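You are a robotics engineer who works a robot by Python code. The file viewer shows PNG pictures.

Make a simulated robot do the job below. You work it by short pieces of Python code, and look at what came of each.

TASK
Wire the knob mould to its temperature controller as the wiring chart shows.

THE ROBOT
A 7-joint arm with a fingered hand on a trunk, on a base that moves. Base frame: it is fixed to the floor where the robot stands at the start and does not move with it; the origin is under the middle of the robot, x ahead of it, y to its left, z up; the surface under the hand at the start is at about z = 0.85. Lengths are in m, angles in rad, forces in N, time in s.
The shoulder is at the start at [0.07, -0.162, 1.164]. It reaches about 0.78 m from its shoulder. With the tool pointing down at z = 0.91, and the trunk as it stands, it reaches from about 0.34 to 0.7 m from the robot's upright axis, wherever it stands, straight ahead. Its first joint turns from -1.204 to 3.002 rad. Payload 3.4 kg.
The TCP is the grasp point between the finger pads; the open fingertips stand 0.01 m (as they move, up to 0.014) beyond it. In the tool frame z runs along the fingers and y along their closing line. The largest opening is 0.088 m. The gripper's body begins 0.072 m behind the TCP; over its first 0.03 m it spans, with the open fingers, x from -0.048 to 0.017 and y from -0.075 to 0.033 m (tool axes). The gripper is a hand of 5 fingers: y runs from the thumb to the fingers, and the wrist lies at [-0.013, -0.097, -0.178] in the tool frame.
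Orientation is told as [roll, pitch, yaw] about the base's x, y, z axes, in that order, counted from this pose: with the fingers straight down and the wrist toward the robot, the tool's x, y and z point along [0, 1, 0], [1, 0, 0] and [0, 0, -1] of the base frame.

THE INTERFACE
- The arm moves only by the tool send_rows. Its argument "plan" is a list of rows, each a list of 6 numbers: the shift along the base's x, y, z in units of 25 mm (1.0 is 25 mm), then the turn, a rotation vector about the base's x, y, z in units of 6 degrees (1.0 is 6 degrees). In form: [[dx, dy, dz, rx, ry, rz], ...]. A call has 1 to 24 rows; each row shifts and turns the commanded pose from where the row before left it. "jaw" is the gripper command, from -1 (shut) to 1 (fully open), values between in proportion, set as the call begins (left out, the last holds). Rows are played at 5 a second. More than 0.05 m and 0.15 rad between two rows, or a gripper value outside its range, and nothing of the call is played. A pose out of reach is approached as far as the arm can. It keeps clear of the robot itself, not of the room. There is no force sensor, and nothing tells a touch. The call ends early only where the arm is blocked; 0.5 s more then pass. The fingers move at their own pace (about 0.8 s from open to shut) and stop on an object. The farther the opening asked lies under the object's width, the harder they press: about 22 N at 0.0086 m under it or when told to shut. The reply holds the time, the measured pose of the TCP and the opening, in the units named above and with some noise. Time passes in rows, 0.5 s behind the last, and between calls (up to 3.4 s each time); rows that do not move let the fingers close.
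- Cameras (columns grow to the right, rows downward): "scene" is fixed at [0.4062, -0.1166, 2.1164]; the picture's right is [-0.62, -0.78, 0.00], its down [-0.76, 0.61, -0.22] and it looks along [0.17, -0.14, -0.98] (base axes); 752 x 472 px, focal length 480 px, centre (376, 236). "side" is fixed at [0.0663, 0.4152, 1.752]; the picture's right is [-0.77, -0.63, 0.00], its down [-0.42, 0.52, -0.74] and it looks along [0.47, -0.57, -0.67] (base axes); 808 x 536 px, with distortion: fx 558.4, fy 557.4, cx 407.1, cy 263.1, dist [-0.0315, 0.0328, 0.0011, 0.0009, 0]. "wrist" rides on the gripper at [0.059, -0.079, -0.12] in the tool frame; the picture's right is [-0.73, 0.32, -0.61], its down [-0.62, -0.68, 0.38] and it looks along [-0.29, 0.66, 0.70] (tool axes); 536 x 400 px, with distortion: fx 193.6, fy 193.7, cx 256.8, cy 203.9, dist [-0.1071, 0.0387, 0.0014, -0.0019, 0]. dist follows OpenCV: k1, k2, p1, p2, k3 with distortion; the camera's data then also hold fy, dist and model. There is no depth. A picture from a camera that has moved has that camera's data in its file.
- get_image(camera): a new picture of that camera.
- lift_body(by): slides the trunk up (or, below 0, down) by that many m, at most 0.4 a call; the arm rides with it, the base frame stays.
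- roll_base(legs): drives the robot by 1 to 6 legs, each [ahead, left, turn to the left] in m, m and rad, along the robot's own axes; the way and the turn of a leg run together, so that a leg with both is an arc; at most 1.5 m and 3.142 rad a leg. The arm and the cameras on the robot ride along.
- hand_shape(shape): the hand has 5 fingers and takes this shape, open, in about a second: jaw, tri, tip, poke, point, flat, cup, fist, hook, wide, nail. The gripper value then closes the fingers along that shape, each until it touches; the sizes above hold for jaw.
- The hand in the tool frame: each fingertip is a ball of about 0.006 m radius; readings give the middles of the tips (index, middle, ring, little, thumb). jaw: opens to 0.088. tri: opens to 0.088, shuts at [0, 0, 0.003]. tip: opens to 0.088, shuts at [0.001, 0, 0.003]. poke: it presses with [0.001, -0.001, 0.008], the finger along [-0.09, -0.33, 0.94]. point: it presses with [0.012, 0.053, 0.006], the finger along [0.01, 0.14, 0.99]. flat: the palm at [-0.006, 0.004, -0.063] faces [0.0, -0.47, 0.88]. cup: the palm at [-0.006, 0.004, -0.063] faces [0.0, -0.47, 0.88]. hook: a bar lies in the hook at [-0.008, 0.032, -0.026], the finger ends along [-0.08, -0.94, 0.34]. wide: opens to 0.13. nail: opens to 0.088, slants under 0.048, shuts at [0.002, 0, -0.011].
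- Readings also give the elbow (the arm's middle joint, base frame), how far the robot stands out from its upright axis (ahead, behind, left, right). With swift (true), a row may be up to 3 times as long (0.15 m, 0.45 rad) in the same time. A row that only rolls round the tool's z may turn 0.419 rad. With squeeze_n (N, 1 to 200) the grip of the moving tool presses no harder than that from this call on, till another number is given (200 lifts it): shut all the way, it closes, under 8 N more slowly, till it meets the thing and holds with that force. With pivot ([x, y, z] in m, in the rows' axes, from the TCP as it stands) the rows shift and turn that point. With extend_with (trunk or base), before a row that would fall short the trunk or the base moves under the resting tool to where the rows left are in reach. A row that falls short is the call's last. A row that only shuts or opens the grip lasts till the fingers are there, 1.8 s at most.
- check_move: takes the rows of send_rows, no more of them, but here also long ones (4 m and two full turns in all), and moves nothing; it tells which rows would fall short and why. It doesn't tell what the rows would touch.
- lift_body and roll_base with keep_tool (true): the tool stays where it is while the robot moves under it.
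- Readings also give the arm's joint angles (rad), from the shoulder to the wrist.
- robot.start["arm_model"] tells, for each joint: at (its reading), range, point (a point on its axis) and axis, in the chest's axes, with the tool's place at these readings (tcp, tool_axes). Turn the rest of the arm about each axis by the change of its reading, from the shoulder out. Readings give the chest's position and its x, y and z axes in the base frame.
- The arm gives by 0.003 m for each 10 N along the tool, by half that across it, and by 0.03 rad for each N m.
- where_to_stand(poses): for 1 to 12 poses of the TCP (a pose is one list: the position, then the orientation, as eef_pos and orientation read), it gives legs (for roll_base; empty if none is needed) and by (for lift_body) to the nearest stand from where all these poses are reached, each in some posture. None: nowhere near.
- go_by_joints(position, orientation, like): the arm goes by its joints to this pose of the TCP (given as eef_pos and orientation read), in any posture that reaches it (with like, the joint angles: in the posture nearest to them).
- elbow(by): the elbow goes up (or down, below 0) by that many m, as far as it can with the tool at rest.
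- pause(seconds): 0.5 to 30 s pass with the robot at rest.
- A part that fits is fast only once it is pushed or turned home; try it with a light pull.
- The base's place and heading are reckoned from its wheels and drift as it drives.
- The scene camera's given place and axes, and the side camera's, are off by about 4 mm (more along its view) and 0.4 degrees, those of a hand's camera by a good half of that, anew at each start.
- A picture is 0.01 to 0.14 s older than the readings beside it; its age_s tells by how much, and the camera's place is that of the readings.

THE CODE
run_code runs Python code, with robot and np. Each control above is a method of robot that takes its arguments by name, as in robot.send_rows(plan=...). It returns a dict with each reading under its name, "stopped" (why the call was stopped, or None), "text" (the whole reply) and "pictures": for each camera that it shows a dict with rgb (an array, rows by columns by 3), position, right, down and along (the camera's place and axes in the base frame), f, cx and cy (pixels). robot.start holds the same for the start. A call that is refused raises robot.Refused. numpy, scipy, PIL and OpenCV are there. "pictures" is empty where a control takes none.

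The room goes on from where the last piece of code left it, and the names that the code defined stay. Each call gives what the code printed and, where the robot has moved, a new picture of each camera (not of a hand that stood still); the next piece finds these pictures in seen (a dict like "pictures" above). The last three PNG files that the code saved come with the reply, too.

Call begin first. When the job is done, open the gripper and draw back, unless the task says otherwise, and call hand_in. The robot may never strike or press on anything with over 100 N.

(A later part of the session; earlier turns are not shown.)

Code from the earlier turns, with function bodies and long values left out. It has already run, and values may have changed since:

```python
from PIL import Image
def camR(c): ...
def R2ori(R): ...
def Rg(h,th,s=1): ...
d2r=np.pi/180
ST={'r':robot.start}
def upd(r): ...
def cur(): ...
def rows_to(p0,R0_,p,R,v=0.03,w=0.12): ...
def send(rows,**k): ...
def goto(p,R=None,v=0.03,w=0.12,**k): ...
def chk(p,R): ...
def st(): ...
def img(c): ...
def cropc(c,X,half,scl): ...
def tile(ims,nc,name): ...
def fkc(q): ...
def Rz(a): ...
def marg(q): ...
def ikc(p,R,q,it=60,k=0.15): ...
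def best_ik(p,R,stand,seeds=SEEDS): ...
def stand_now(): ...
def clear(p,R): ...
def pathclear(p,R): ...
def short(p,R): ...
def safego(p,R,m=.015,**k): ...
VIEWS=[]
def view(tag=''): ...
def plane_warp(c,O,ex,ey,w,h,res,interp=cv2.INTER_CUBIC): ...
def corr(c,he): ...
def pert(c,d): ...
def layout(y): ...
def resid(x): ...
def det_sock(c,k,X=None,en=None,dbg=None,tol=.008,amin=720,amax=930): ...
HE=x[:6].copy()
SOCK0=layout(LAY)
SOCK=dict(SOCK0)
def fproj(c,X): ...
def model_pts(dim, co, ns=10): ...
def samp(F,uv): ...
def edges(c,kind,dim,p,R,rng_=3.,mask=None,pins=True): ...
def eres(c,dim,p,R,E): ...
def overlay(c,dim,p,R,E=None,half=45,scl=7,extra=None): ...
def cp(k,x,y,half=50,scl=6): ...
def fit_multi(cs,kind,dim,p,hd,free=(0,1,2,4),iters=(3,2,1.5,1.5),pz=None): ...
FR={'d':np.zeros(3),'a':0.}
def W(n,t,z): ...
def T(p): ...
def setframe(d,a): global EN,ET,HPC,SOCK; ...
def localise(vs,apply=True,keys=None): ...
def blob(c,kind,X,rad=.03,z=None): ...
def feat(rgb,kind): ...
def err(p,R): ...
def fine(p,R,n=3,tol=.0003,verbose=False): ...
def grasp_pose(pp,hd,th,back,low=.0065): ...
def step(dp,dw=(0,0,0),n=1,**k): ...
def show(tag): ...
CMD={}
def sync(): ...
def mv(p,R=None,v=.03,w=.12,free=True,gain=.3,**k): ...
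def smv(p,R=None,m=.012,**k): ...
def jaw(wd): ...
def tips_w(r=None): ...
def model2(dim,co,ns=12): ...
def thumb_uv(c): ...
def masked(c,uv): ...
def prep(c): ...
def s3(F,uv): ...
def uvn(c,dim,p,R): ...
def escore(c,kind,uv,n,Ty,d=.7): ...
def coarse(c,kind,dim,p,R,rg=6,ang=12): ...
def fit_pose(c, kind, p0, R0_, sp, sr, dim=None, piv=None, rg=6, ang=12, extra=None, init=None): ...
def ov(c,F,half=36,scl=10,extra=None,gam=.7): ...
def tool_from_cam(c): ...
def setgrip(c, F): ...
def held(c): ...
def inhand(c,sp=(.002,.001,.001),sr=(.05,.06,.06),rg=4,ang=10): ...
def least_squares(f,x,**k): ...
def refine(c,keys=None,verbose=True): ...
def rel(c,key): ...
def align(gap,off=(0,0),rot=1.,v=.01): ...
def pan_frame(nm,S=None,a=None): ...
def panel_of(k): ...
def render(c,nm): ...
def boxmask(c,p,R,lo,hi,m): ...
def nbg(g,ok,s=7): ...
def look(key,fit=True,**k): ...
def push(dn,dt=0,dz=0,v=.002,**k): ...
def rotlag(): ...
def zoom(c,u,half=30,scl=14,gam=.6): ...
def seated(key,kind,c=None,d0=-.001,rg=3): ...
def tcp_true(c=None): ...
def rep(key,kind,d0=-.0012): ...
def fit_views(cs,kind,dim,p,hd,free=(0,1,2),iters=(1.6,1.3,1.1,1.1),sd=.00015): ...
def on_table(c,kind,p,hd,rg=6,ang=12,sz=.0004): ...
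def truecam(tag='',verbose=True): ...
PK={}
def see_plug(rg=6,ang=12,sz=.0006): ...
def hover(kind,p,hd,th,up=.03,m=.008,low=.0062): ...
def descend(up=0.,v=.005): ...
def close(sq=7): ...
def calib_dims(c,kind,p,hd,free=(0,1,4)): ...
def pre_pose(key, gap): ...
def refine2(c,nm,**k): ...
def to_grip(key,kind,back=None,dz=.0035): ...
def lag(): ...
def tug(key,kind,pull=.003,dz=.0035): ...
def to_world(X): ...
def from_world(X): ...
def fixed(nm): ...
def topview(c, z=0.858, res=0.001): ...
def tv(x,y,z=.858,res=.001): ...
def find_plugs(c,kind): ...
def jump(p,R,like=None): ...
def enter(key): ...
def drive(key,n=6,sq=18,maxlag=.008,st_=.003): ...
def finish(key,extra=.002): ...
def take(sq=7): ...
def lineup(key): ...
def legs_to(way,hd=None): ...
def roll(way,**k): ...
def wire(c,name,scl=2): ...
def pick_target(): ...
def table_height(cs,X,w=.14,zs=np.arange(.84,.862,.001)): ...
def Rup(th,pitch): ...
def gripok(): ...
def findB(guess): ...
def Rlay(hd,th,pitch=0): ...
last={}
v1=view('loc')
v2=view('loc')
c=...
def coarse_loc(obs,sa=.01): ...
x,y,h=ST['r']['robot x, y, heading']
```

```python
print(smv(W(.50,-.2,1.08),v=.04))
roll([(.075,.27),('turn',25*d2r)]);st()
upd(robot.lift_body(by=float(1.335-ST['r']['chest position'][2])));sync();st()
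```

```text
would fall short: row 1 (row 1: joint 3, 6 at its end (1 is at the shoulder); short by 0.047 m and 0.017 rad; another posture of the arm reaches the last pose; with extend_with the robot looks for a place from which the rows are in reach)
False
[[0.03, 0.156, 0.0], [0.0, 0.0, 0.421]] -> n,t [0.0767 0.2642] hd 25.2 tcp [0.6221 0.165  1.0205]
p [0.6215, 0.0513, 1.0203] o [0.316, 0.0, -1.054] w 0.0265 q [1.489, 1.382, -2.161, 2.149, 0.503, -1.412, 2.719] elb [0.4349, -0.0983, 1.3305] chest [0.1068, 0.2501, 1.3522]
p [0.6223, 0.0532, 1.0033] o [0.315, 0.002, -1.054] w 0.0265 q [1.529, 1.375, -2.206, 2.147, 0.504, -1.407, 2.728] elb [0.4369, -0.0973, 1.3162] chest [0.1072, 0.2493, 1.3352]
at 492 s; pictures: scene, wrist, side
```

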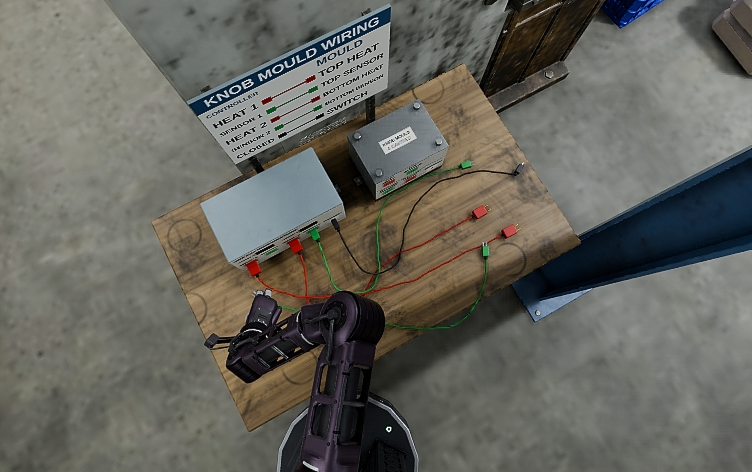

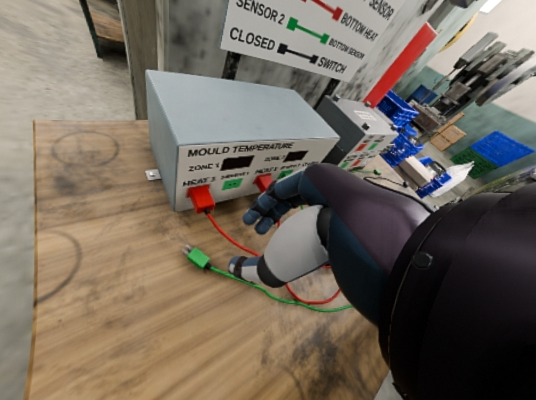

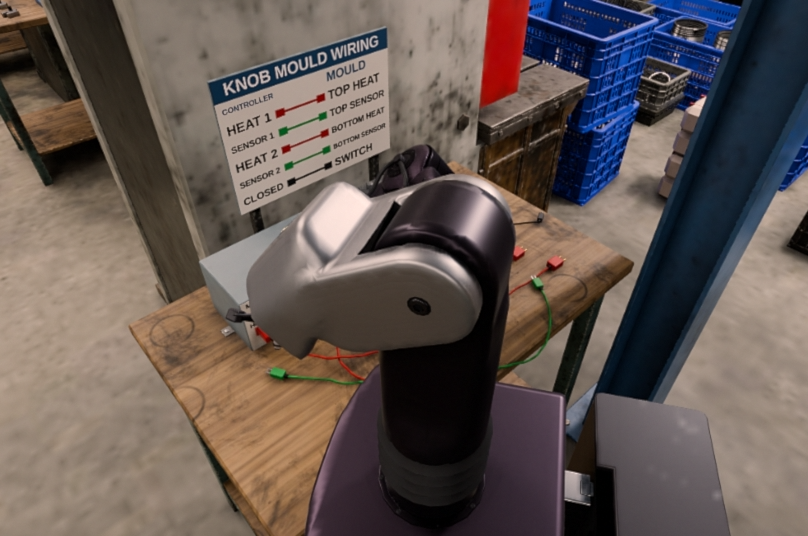

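```python
for pos in[(.56,.05,1.08),(.55,.0,1.1),(.58,.1,1.08)]:
  for hd,th in[(30,25),(45,25),(45,35)]:
    print(pos,hd,th,short(W(*pos),Rg(hd*d2r,th*d2r))[:90])
```

```text
(0.56, 0.05, 1.08) 30 25 every row is in reach
(0.56, 0.05, 1.08) 45 25 every row is in reach
(0.56, 0.05, 1.08) 45 35 every row is in reach
(0.55, 0.0, 1.1) 30 25 every row is in reach
(0.55, 0.0, 1.1) 45 25 every row is in reach
(0.55, 0.0, 1.1) 45 35 every row is in reach
(0.58, 0.1, 1.08) 30 25 would fall short: row 1 (row 1: joint 3, 6 at its end (1 is at the shoulder); short by 0.0
(0.58, 0.1, 1.08) 45 25 every row is in reach
(0.58, 0.1, 1.08) 45 35 every row is in reach
at 492 s; pictures: scene, wrist, side
```

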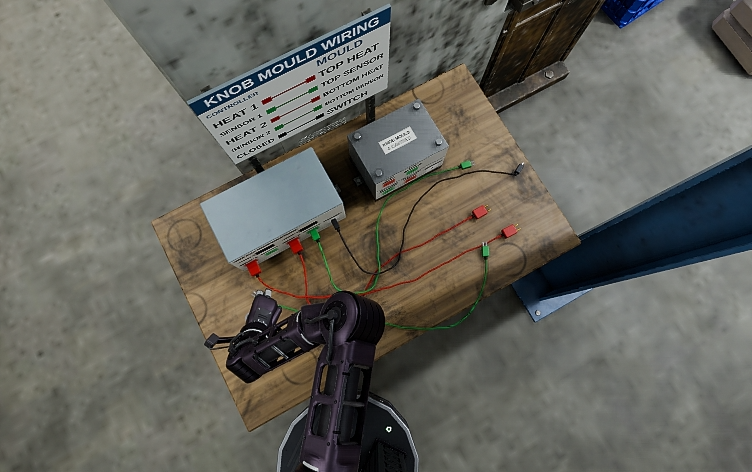

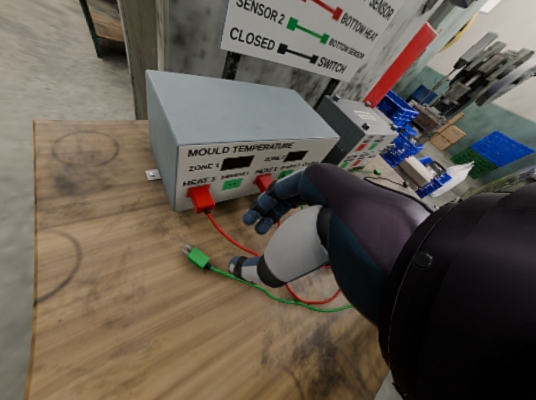

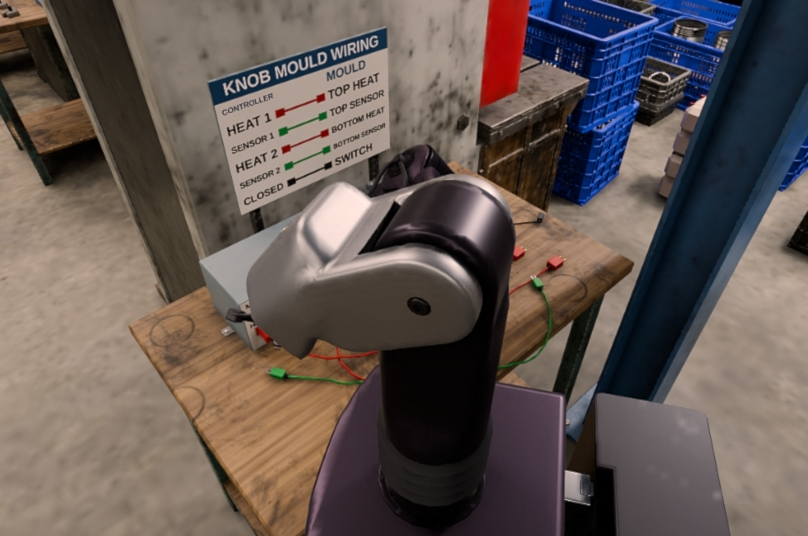

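```python
def jpath(q1,q0=None,stand=None):
    x,y,h,z=stand or stand_now();H=Rz(h);c=np.array([x,y,z]);q0=np.array(ST['r']['joint angles']) if q0 is None else q0;worst=(9,)
    for a in np.linspace(0,1,11):
        p,R,pts,_=fkc(q0+(np.array(q1)-q0)*a);p=H@p+c;R=H@R;cl=clear(p,R);print(round(a,1),np.round(T(p),2),'elb',np.round(T(H@pts[3]+c),2),'wr',np.round(T(H@pts[5]+c),2),cl)
print(smv(W(.55,.0,1.1),Rg(40*d2r,25*d2r),v=.04));st()
pj=W(.56,.05,1.04);Rj=Rg(10*d2r,18*d2r)
b=best_ik(pj,Rj,stand_now(),seeds=[np.array([.44,.03,.9,1.6,-.9,-1.2,1.5])]);print(b)
jpath(b[1])
```

```text
True
p [0.5192, -0.0994, 1.0997] o [0.44, -0.002, -0.88] w 0.0265 q [1.379, 2.332, -1.869, 2.36, 0.525, -0.801, 1.998] elb [0.1654, -0.1627, 1.3643] chest [0.1063, 0.2491, 1.3347]
(np.float64(0.1329437345136345), array([ 1.018 , -0.2685,  1.699 ,  2.3583, -0.5765, -1.1846, -0.1738]), array([0.448 , 0.2941, 1.1714]))
0.0 [ 0.55 -0.    1.1 ] elb [ 0.22 -0.13  1.36] wr [ 0.42 -0.01  1.26] (np.float64(0.2025), 0, 'ctl')
0.1 [0.65 0.1  1.21] elb [ 0.3  -0.13  1.37] wr [0.48 0.06 1.32] (np.float64(0.2304), 1, 'ctl')
0.2 [0.68 0.21 1.34] elb [ 0.37 -0.1   1.36] wr [0.5  0.13 1.38] (np.float64(0.2766), 5, 'chart')
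0.3 [0.65 0.29 1.47] elb [ 0.44 -0.06  1.35] wr [0.48 0.19 1.44] (np.float64(0.3625), 1, 'wall')
0.4 [0.59 0.31 1.59] elb [ 0.48 -0.    1.33] wr [0.45 0.2  1.49] (np.float64(0.4262), 1, 'wall')
0.5 [0.55 0.24 1.67] elb [0.51 0.06 1.3 ] wr [0.43 0.18 1.52] (np.float64(0.4677), 2, 'wall')
0.6 [0.55 0.13 1.68] elb [0.53 0.12 1.28] wr [0.43 0.14 1.52] (np.float64(0.468), 2, 'wall')
0.7 [0.59 0.02 1.6 ] elb [0.53 0.19 1.24] wr [0.45 0.1  1.48] (np.float64(0.4209), 2, 'chart')
0.8 [ 0.63 -0.04  1.44] elb [0.5  0.25 1.21] wr [0.47 0.08 1.41] (np.float64(0.3077), 2, 'chart')
0.9 [ 0.64 -0.03  1.24] elb [0.46 0.31 1.19] wr [0.49 0.08 1.31] (np.float64(0.2526), 2, 'ctl')
1.0 [0.56 0.05 1.04] elb [0.41 0.37 1.17] wr [0.46 0.12 1.21] (np.float64(0.1724), 0, 'ctl')
at 493 s; pictures: scene, wrist, side
```

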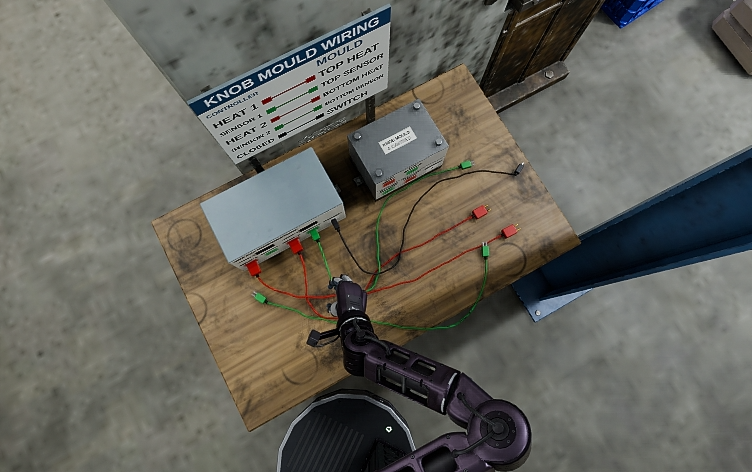

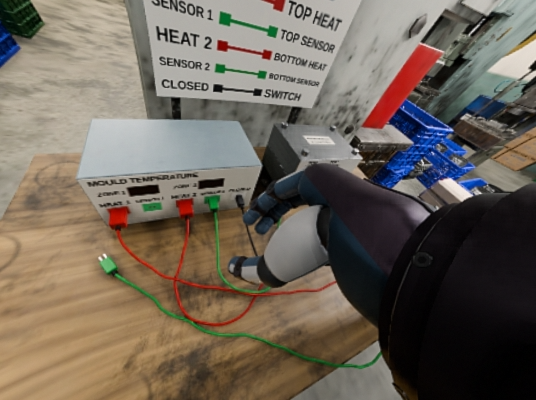

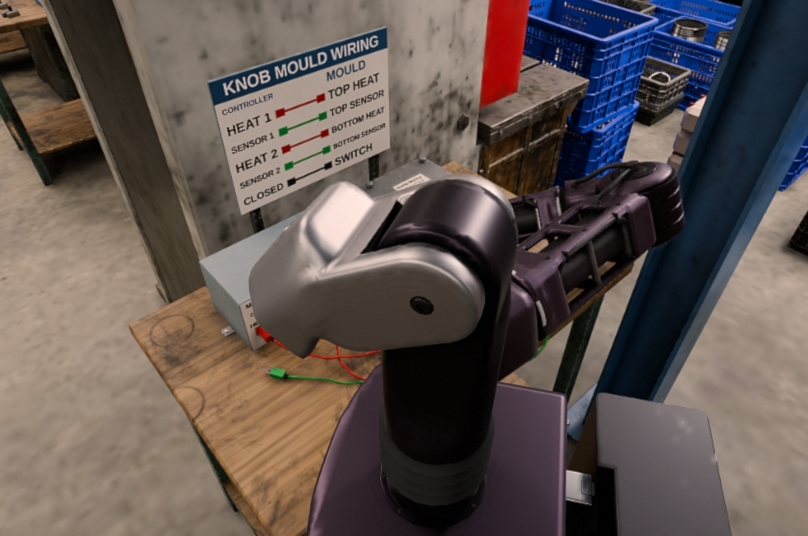

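```python
pj=W(.60,.05,1.07);Rj=Rg(15*d2r,22*d2r)
b=best_ik(pj,Rj,stand_now(),seeds=[np.array([.44,.03,.9,1.6,-.9,-1.2,1.5])]);print(b)
try: jump(pj,Rj,like=[.6,.05,1.1,2.0,-.7,-1.2,.8])
except robot.Refused as e: print('refused',e)
```

```text
(np.float64(0.21205766122689207), array([ 1.1994, -0.1663,  1.7285,  2.3012, -0.574 , -1.1896, -0.3582]), array([0.4872, 0.278 , 1.2184]))
p [0.5791, -0.057, 1.0692] o [0.38, 0.003, -1.314] w 0.0265 q [1.803, 0.075, 2.18, 2.307, -0.36, -0.829, -1.138] elb [0.5311, 0.2191, 1.3883] chest [0.1071, 0.2511, 1.3345]
at 501 s; pictures: scene, wrist, side
```

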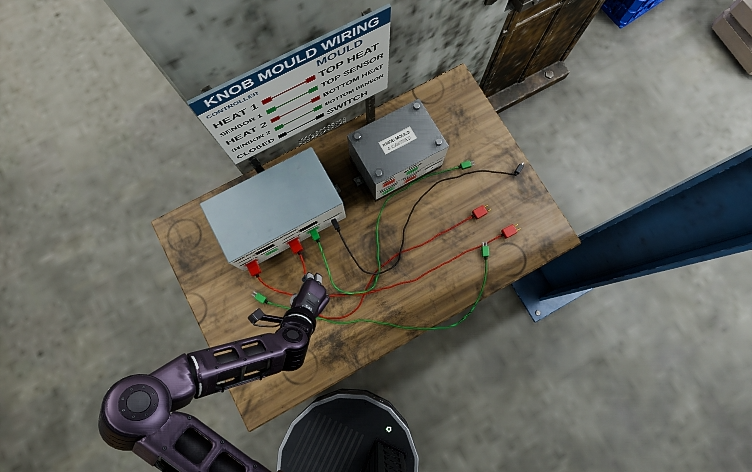

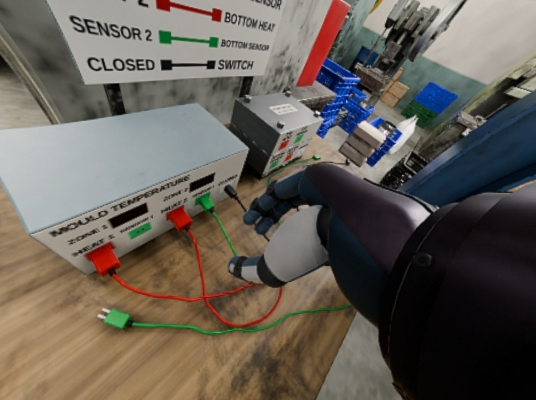

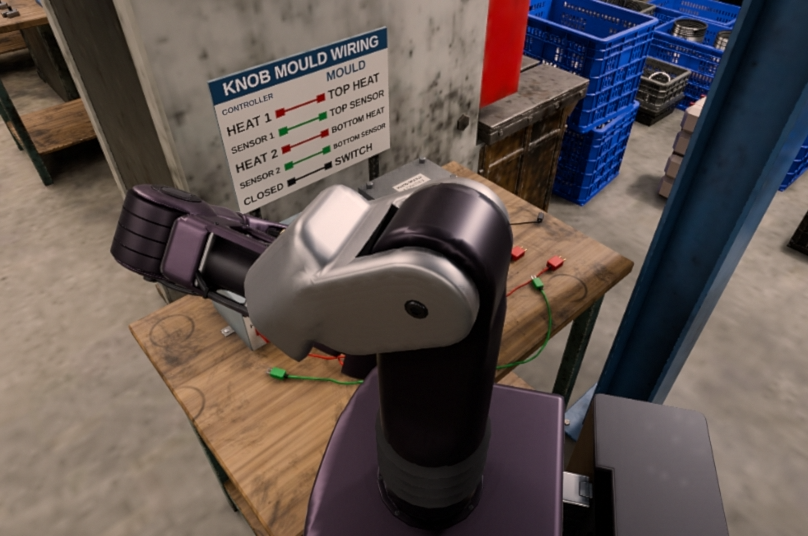

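```python
def reloc(vs,nm,keys,it=3):
    for _ in range(it):
        O=[];cs=[corr(v,HE) for v in vs]
        for i,c in enumerate(cs):
            c2=refine2(c,nm,sig=(.003,.004),verbose=(_==it-1))
            if c2 is None: continue
            for k in keys: O.append((i,k,fproj(c2,SOCK[k])))
        def f(x):
            D=x[4:].reshape(-1,6);cc=[pert(c,d) for c,d in zip(cs,D)]
            return np.r_[np.concatenate([(fproj(cc[i],Rz(x[3])@SOCK0[k]+x[:3])-uv)/.25 for i,k,uv in O]),(D/np.r_[[.0004]*3,[.001]*3]).ravel(),x[2]/.002,(x[3]-FR['a'])/.01]
        s=least_squares(f,np.r_[FR['d'],FR['a'],np.zeros(6*len(vs))],loss='soft_l1',x_scale=.001);setframe(s.x[:3],s.x[3])
    print('frame',FR['d'],FR['a']/d2r)
vs=[]
for p,R in[(W(.62,.08,.97),Rg(5*d2r,18*d2r)),(W(.65,.12,.93),Rg(15*d2r,18*d2r)),(W(.66,.05,.94),Rg(-5*d2r,18*d2r))]:
    print(smv(p,R,v=.04));vs.append(view('loc'));c=corr(vs[-1],HE);print(det_sock(c,'S1',tol=.03,amin=500,amax=1300),fproj(c,SOCK['S1']))
st();tile([Image.fromarray(v['rgb']) for v in vs],2,'a.png')
```

```text
True
(array([137.8442, 194.0984]), np.float64(794.8800000000001)) [141.2357 196.0732]
True
(array([199.894 , 169.1664]), np.float64(790.72)) [203.7582 170.2296]
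True
(array([122.01  , 238.1516]), np.float64(765.92)) [127.9279 238.2345]
p [0.6376, -0.0678, 0.9401] o [0.32, -0.004, -1.656] w 0.0265 q [1.525, 0.154, 2.428, 1.684, -0.028, -0.162, -1.031] elb [0.5357, 0.2049, 1.2997] chest [0.1075, 0.2504, 1.3378]
at 506 s; pictures: scene, wrist, side, a.png
```

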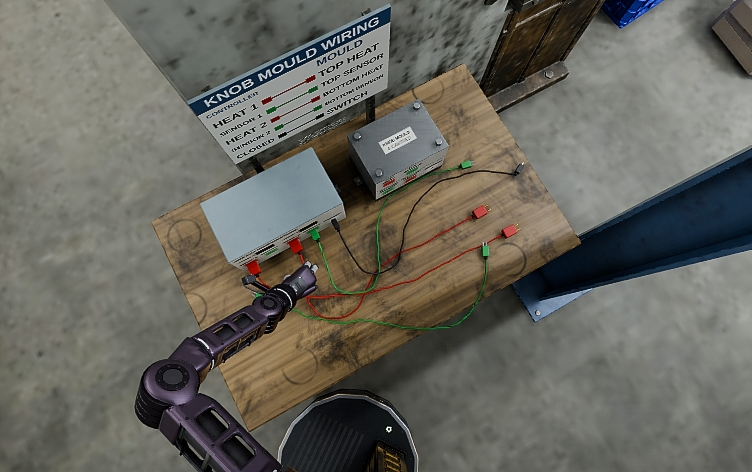

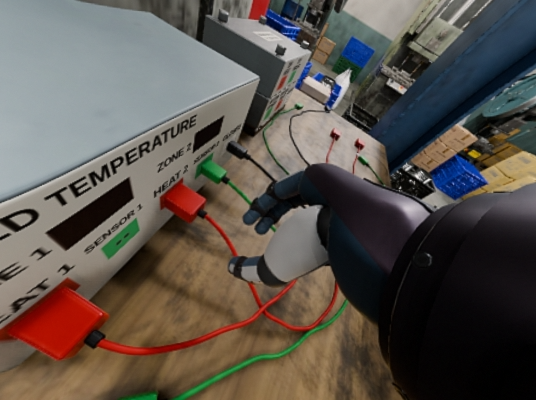

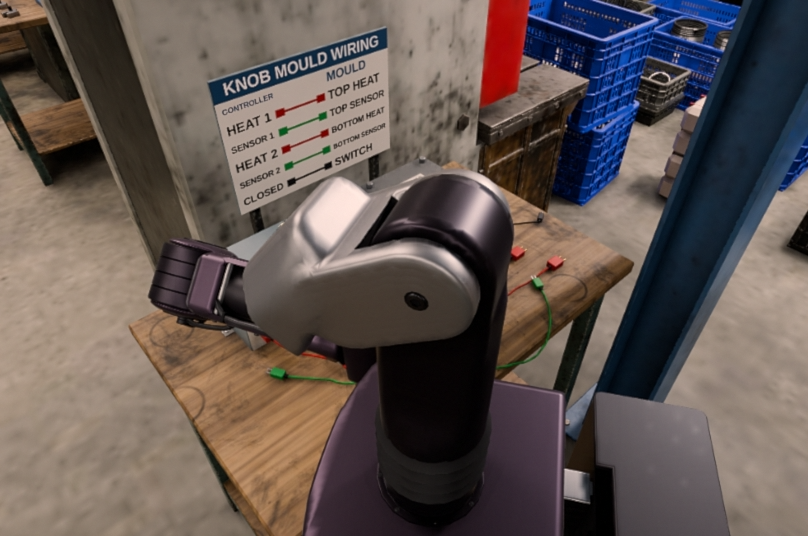

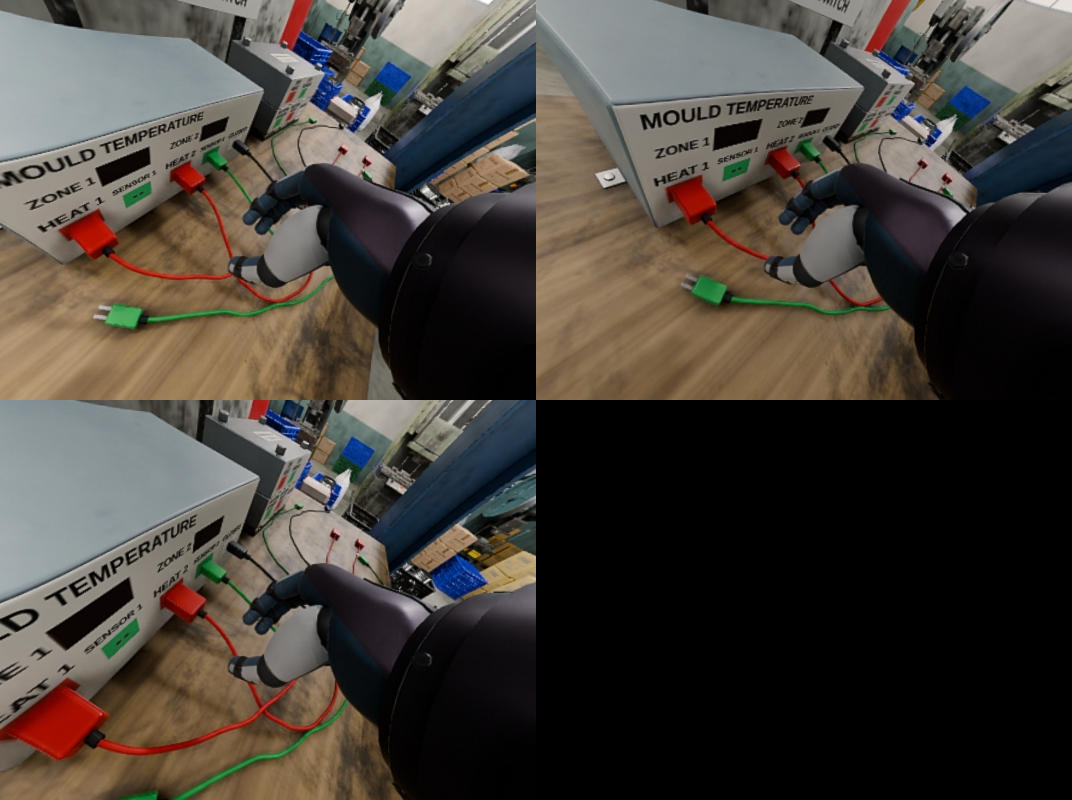

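```python
coarse_loc([(v,'S1',det_sock(corr(v,HE),'S1',tol=.03,amin=500,amax=1300)[0]) for v in vs],sa=.003)
reloc(vs,'ctl',['H1','S1','H2','S2'],it=4)
ims=[]
for v in vs[:2]:
    c=corr(v,HE);X=blob(c,'g',W(.661,.173,.862));print(T(X))
    hd=18*d2r+FR['a'];F=on_table(c,'g',X+Rz(hd)@[.014,0,0],hd,rg=8);print(T(F['p']),F['hd']/d2r,F['n'],F['rms']);ims.append(ov(c,F,scl=7))
tile(ims,2,'a.png');FB=F
```

```text
[-0.0165  0.0073 -0.0154] [-0.5  0.9  0.3 -0.6  0.2 -0.3 -0. ]
panel: tcp corr [-0.1  1.   0.1] sd [0.03 0.04 0.06] rot [ 0.6  4.3 -0.2] n 13022 s 0.027 corr 0.99
panel: tcp corr [ 0.2 -0.3  1.2] sd [0.05 0.03 0.07] rot [-0.5  2.8 -0.1] n 11901 s 0.034 corr 0.99
panel: tcp corr [ 0.2 -0.2  0. ] sd [0.02 0.02 0.04] rot [1.  2.6 0.6] n 17938 s 0.041 corr 0.99
frame [-0.0171  0.0044  0.0008] -0.620398174678218
[0.6614 0.1721 0.862 ]
[0.6738 0.1793 0.8579] 18.820628623161284 94 0.44626014575937806
[0.6608 0.174  0.862 ]
[0.6733 0.1806 0.8579] 19.316501925235162 94 0.2217779348543002
at 506 s; pictures: a.png
```

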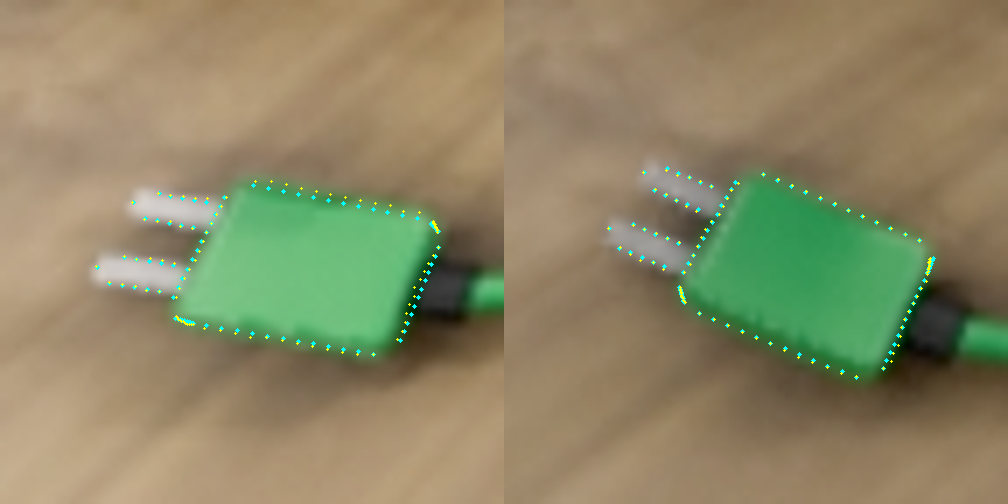

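```python
PK['back']=None;ims=[]
print(smv(W(.645,.16,.93),Rg(19*d2r,18*d2r),v=.03))
print(hover('g',FB['p'],FB['hd'],18*d2r,up=.03));ims.append(see_plug(sz=.0003));st()
descend(.008);ims.append(see_plug(sz=.0003))
tile(ims,2,'a.png')
```

```text
True
True
cam by ctl [-1.2 -0.3  0.3] plug [0.6736 0.18   0.8578] hd 18.6 rel [ 18.2   1.9 -33.6] dh -1.0 dz -0.0 n 69 rms 0.28
p [0.6627, 0.0509, 0.8919] o [0.318, 0.0, -1.229] w 0.0281 q [1.447, -0.051, 2.522, 1.662, 0.276, -0.356, -1.461] elb [0.5129, 0.2639, 1.2707] chest [0.1074, 0.2521, 1.3328]
cam by ctl [-0.2  1.1 -0.7] plug [0.6735 0.1801 0.8579] hd 18.8 rel [ 15.8   0.5 -14.6] dh 0.3 dz 0.0 n 75 rms 0.25
at 511 s; pictures: scene, wrist, side, a.png
```

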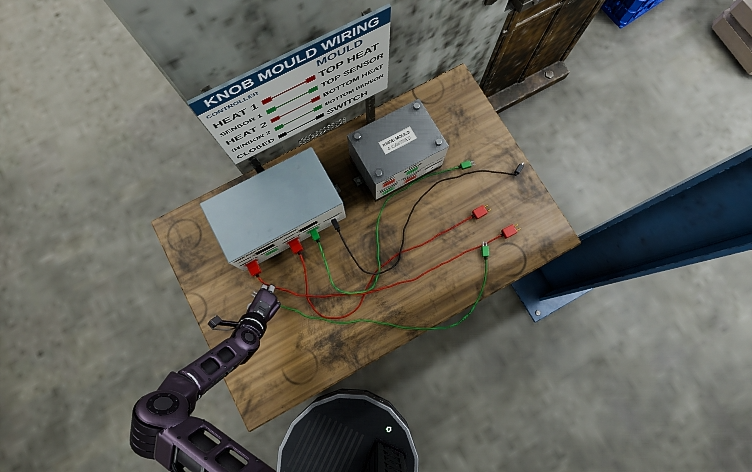

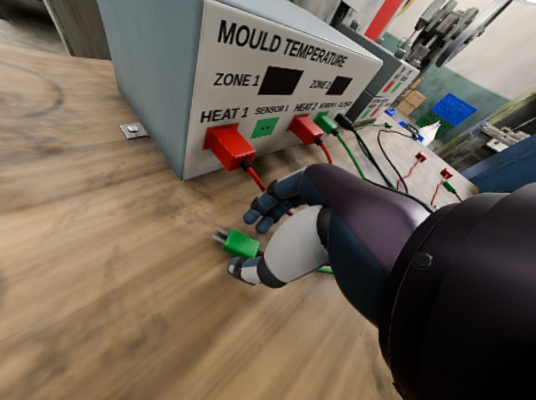

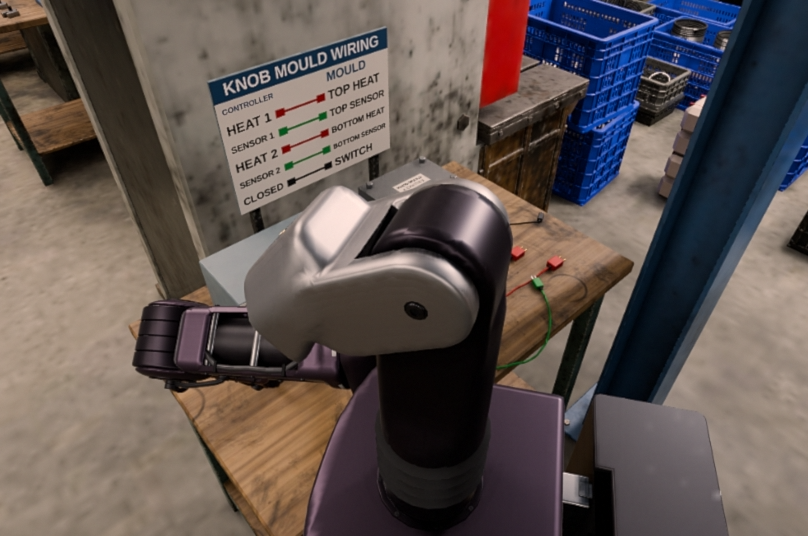

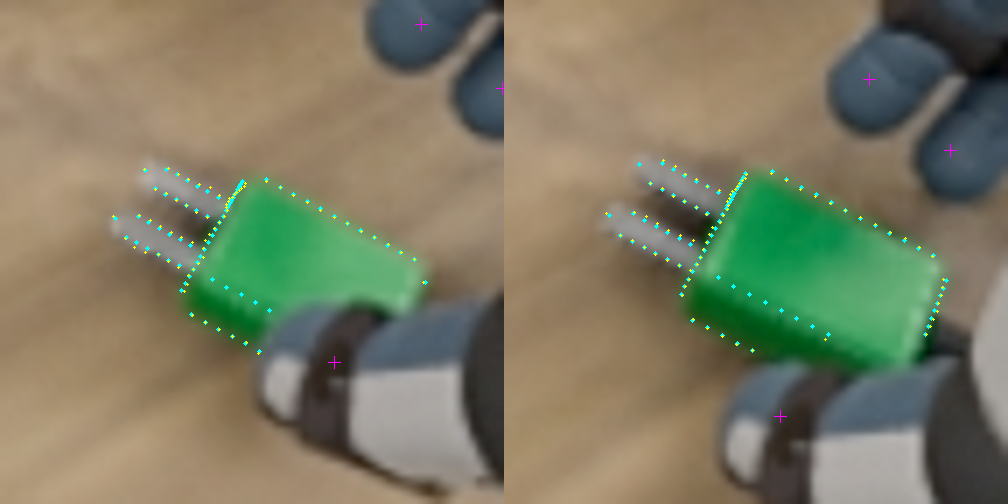

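```python
mv(CMD['p']+[0,0,.015],v=.008,free=False);upd(robot.elbow(by=-.13));sync();st()
ims=[see_plug(sz=.0003)];descend(.008);ims.append(see_plug(sz=.0003));st()
tile(ims,2,'a.png')
```

```text
p [0.6616, 0.0525, 0.8889] o [0.314, 0.003, -1.246] w 0.0281 q [1.044, -0.34, 1.902, 1.632, -0.684, -0.471, 0.061] elb [0.4333, 0.3159, 1.1758] chest [0.1068, 0.2512, 1.3345]
cam by ctl [-0.6  0.5  1. ] plug [0.6738 0.18   0.8578] hd 18.5 rel [ 17.9  -0.4 -31.2] dh -0.1 dz -0.0 n 71 rms 0.25
cam by ctl [ 0.   0.9 -0.1] plug [0.6736 0.18   0.8578] hd 19.0 rel [ 16.5   0.1 -12.4] dh 0.4 dz -0.0 n 82 rms 0.27
p [0.6623, 0.052, 0.8711] o [0.316, 0.002, -1.247] w 0.0281 q [1.075, -0.297, 2.005, 1.571, -0.599, -0.387, -0.077] elb [0.4463, 0.3102, 1.1792] chest [0.1057, 0.2516, 1.3338]
at 516 s; pictures: scene, wrist, side, a.png
```

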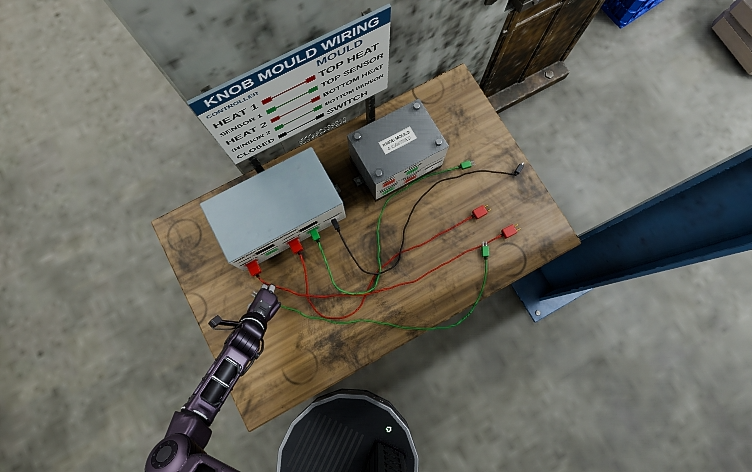

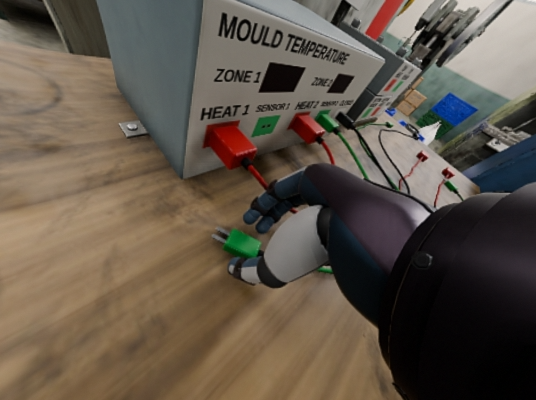

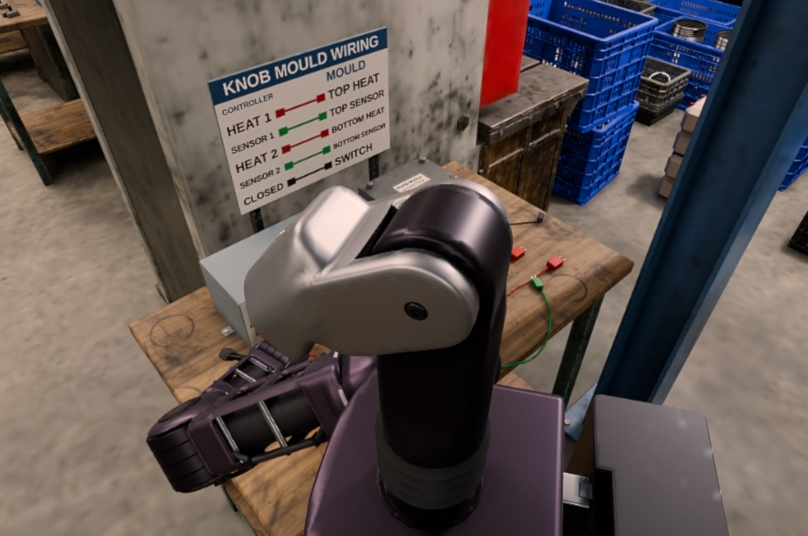

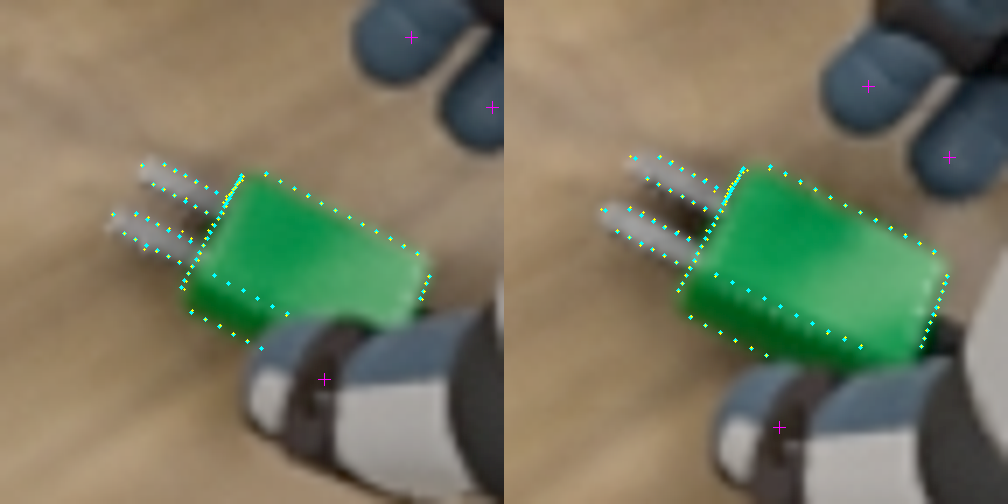

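```python
ims=take();st();tile(ims,3,'a.png')
```

```text
cam by ctl [-0.7  1.5  0.5] plug [0.6735 0.18   0.8579] hd 19.7 rel [16.5  1.8 -4.4] dh 0.6 dz 0.1 n 82 rms 0.28
cam by ctl [-0.5  1.2 -0.6] plug [0.6733 0.1814 0.8579] hd 24.2 rel [17.6  2.3 -3.9] dh 5.1 dz 0.1 n 67 rms 0.28
w 0.0077 [[0.0076, 0.0114, 0.0044], [-0.0069, 0.0127, 0.0045], [-0.0006, -0.013, 0.0034]]
inhand d(mm) [-0.2 -0.1  0. ] rpy [-0.6 -2.   0.2] sd [0.1 0.3 0.5] [1.8 1.4 0.9] n 68 rms 0.35 w 0.0085 [[0.0076, 0.0114, 0.0044], [-0.0081, 0.0128, 0.0037], [-0.0006, -0.013, 0.0034]]
p [0.6628, 0.051, 0.8746] o [0.316, 0.001, -1.239] w 0.0085 q [1.15, -0.26, 2.114, 1.585, -0.463, -0.356, -0.314] elb [0.4587, 0.3017, 1.1974] chest [0.1063, 0.2519, 1.3345]
at 521 s; pictures: scene, wrist, side, a.png
```

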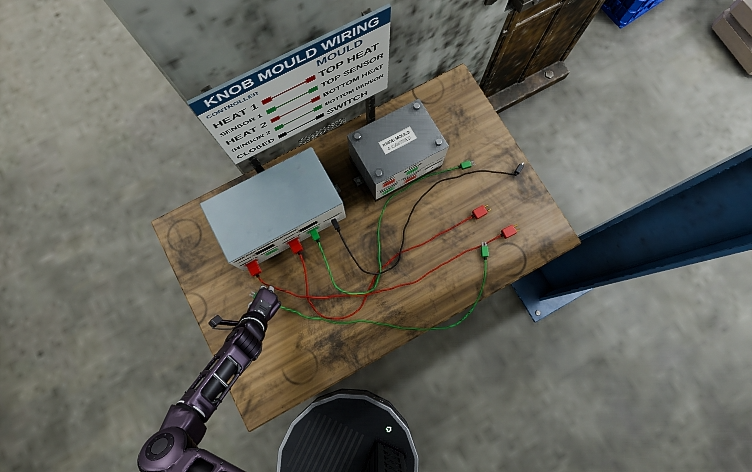

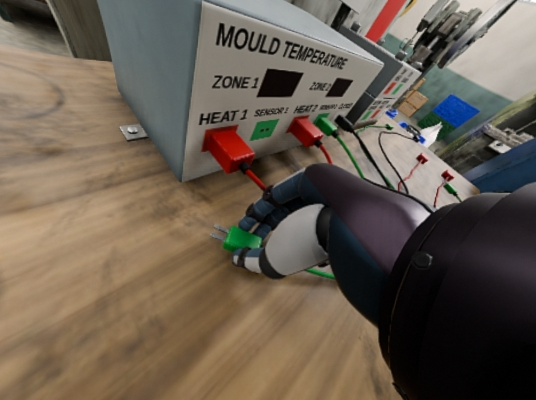

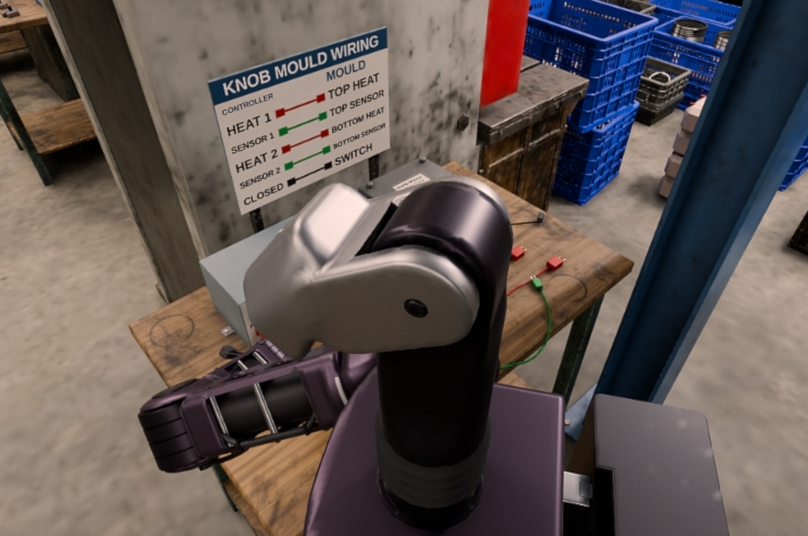

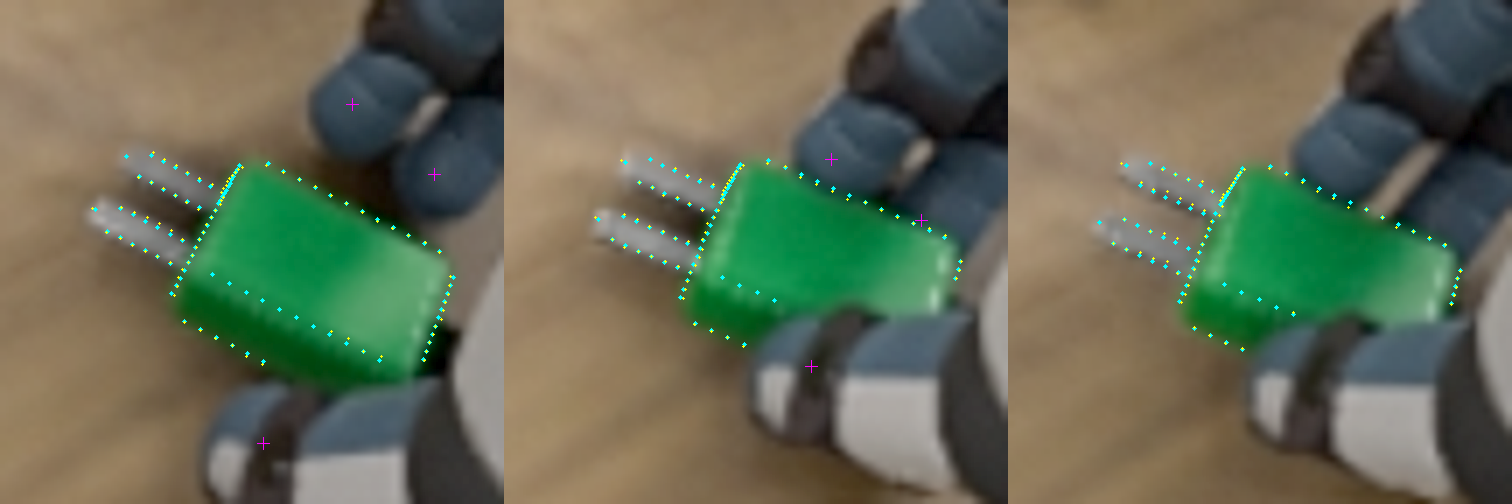

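```python
ims=[]
mv(CMD['p']+[-.005,0,.05],v=.012,free=False);print(gripok())
p,R=pre_pose('S1',.045);print(T(p),R2ori(R))
print(smv(p+[0,0,.02],R,v=.02,w=.1));print(gripok())
p,R=pre_pose('S1',.04);print(smv(p,R,v=.01))
ims=[i.resize((504,504)) for i in ims[-1:]]+lineup('S1');st();tile(ims,2,'a.png')
```

```text
inhand d(mm) [-0.2 -0.3 -0.3] rpy [-4.9 -0.5 -0.6] sd [0.1 0.3 0.5] [2.  1.5 0.9] n 79 rms 0.36 w 0.0084 [[0.0076, 0.0114, 0.0044], [-0.0068, 0.0131, 0.0043], [-0.0006, -0.013, 0.0034]]
[0.6545 0.1682 0.9234] [1.325, -0.269, 2.189, 1.77, -0.407, -0.417, -0.517]
True
[0.6711 0.0891 0.9063] [ 0.2939  0.0885 -1.8239]
True
inhand d(mm) [-0.1 -0.3 -0.3] rpy [-1.5 -0.1 -2.6] sd [0.1 0.3 0.5] [2.3 1.6 1. ] n 73 rms 0.35 w 0.0084 [[0.0076, 0.0114, 0.0044], [-0.0068, 0.0131, 0.0043], [-0.0006, -0.013, 0.0034]]
[0.6718 0.0891 0.9254] [1.599, 0.202, 2.56, 1.536, -0.405, 0.112, -0.597]
True
True
panel: tcp corr [ 0.2  1.1 -0.8] sd [0.02 0.02 0.03] rot [0.4 3.5 1. ] n 22678 s 0.051 corr 0.98
inhand d(mm) [-0.2 -0.4 -0.3] rpy [-0.7  0.5 -2.7] sd [0.1 0.3 0.5] [1.7 1.3 0.9] n 72 rms 0.32 w 0.0084 [[0.0076, 0.0114, 0.0044], [-0.0068, 0.0131, 0.0043], [-0.0006, -0.013, 0.0034]]
tip n,t,z mm [-41.1   0.5  -0.6] roll,pitch,yaw [ 0.9  0.9 -0.2]
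   lag n,t,z [-0.5 -1.3 -0.1]
panel: tcp corr [-0.8  1.2 -0.5] sd [0.02 0.04 0.05] rot [ 0.9  2.8 -0.1] n 12613 s 0.053 corr 0.98
inhand d(mm) [-0.1 -0.4 -0.2] rpy [-1.5  0.7 -2.4] sd [0.1 0.3 0.5] [1.8 1.4 0.9] n 71 rms 0.35 w 0.0084 [[0.0076, 0.0114, 0.0044], [-0.0068, 0.0131, 0.0043], [-0.0006, -0.013, 0.0034]]
tip n,t,z mm [-14.3  -0.2   0.7] roll,pitch,yaw [-1.1 -0.1  0.3]
   lag n,t,z [-0.6  0.9 -0.1]
panel: tcp corr [-1.4  1.   0.8] sd [0.03 0.06 0.09] rot [0.  4.2 0.1] n 6770 s 0.055 corr 0.97
inhand d(mm) [-0.1 -0.4 -0.1] rpy [-0.7  0.3 -1.9] sd [0.1 0.3 0.5] [1.9 1.4 0.9] n 73 rms 0.35 w 0.0084 [[0.0076, 0.0114, 0.0044], [-0.0068, 0.0131, 0.0043], [-0.0006, -0.013, 0.0034]]
tip n,t,z mm [-3.4 -0.1  0.3] roll,pitch,yaw [ 0.4 -0.1  0.8]
   lag n,t,z [1.9 0.9 0.5]
p [0.6994, -0.0398, 0.9064] o [0.324, 0.02, -1.789] w 0.0084 q [1.468, 0.215, 2.531, 1.267, -0.25, 0.255, -0.721] elb [0.5373, 0.1851, 1.2785] chest [0.1078, 0.2512, 1.3331]
at 531 s; pictures: scene, wrist, side, a.png
```

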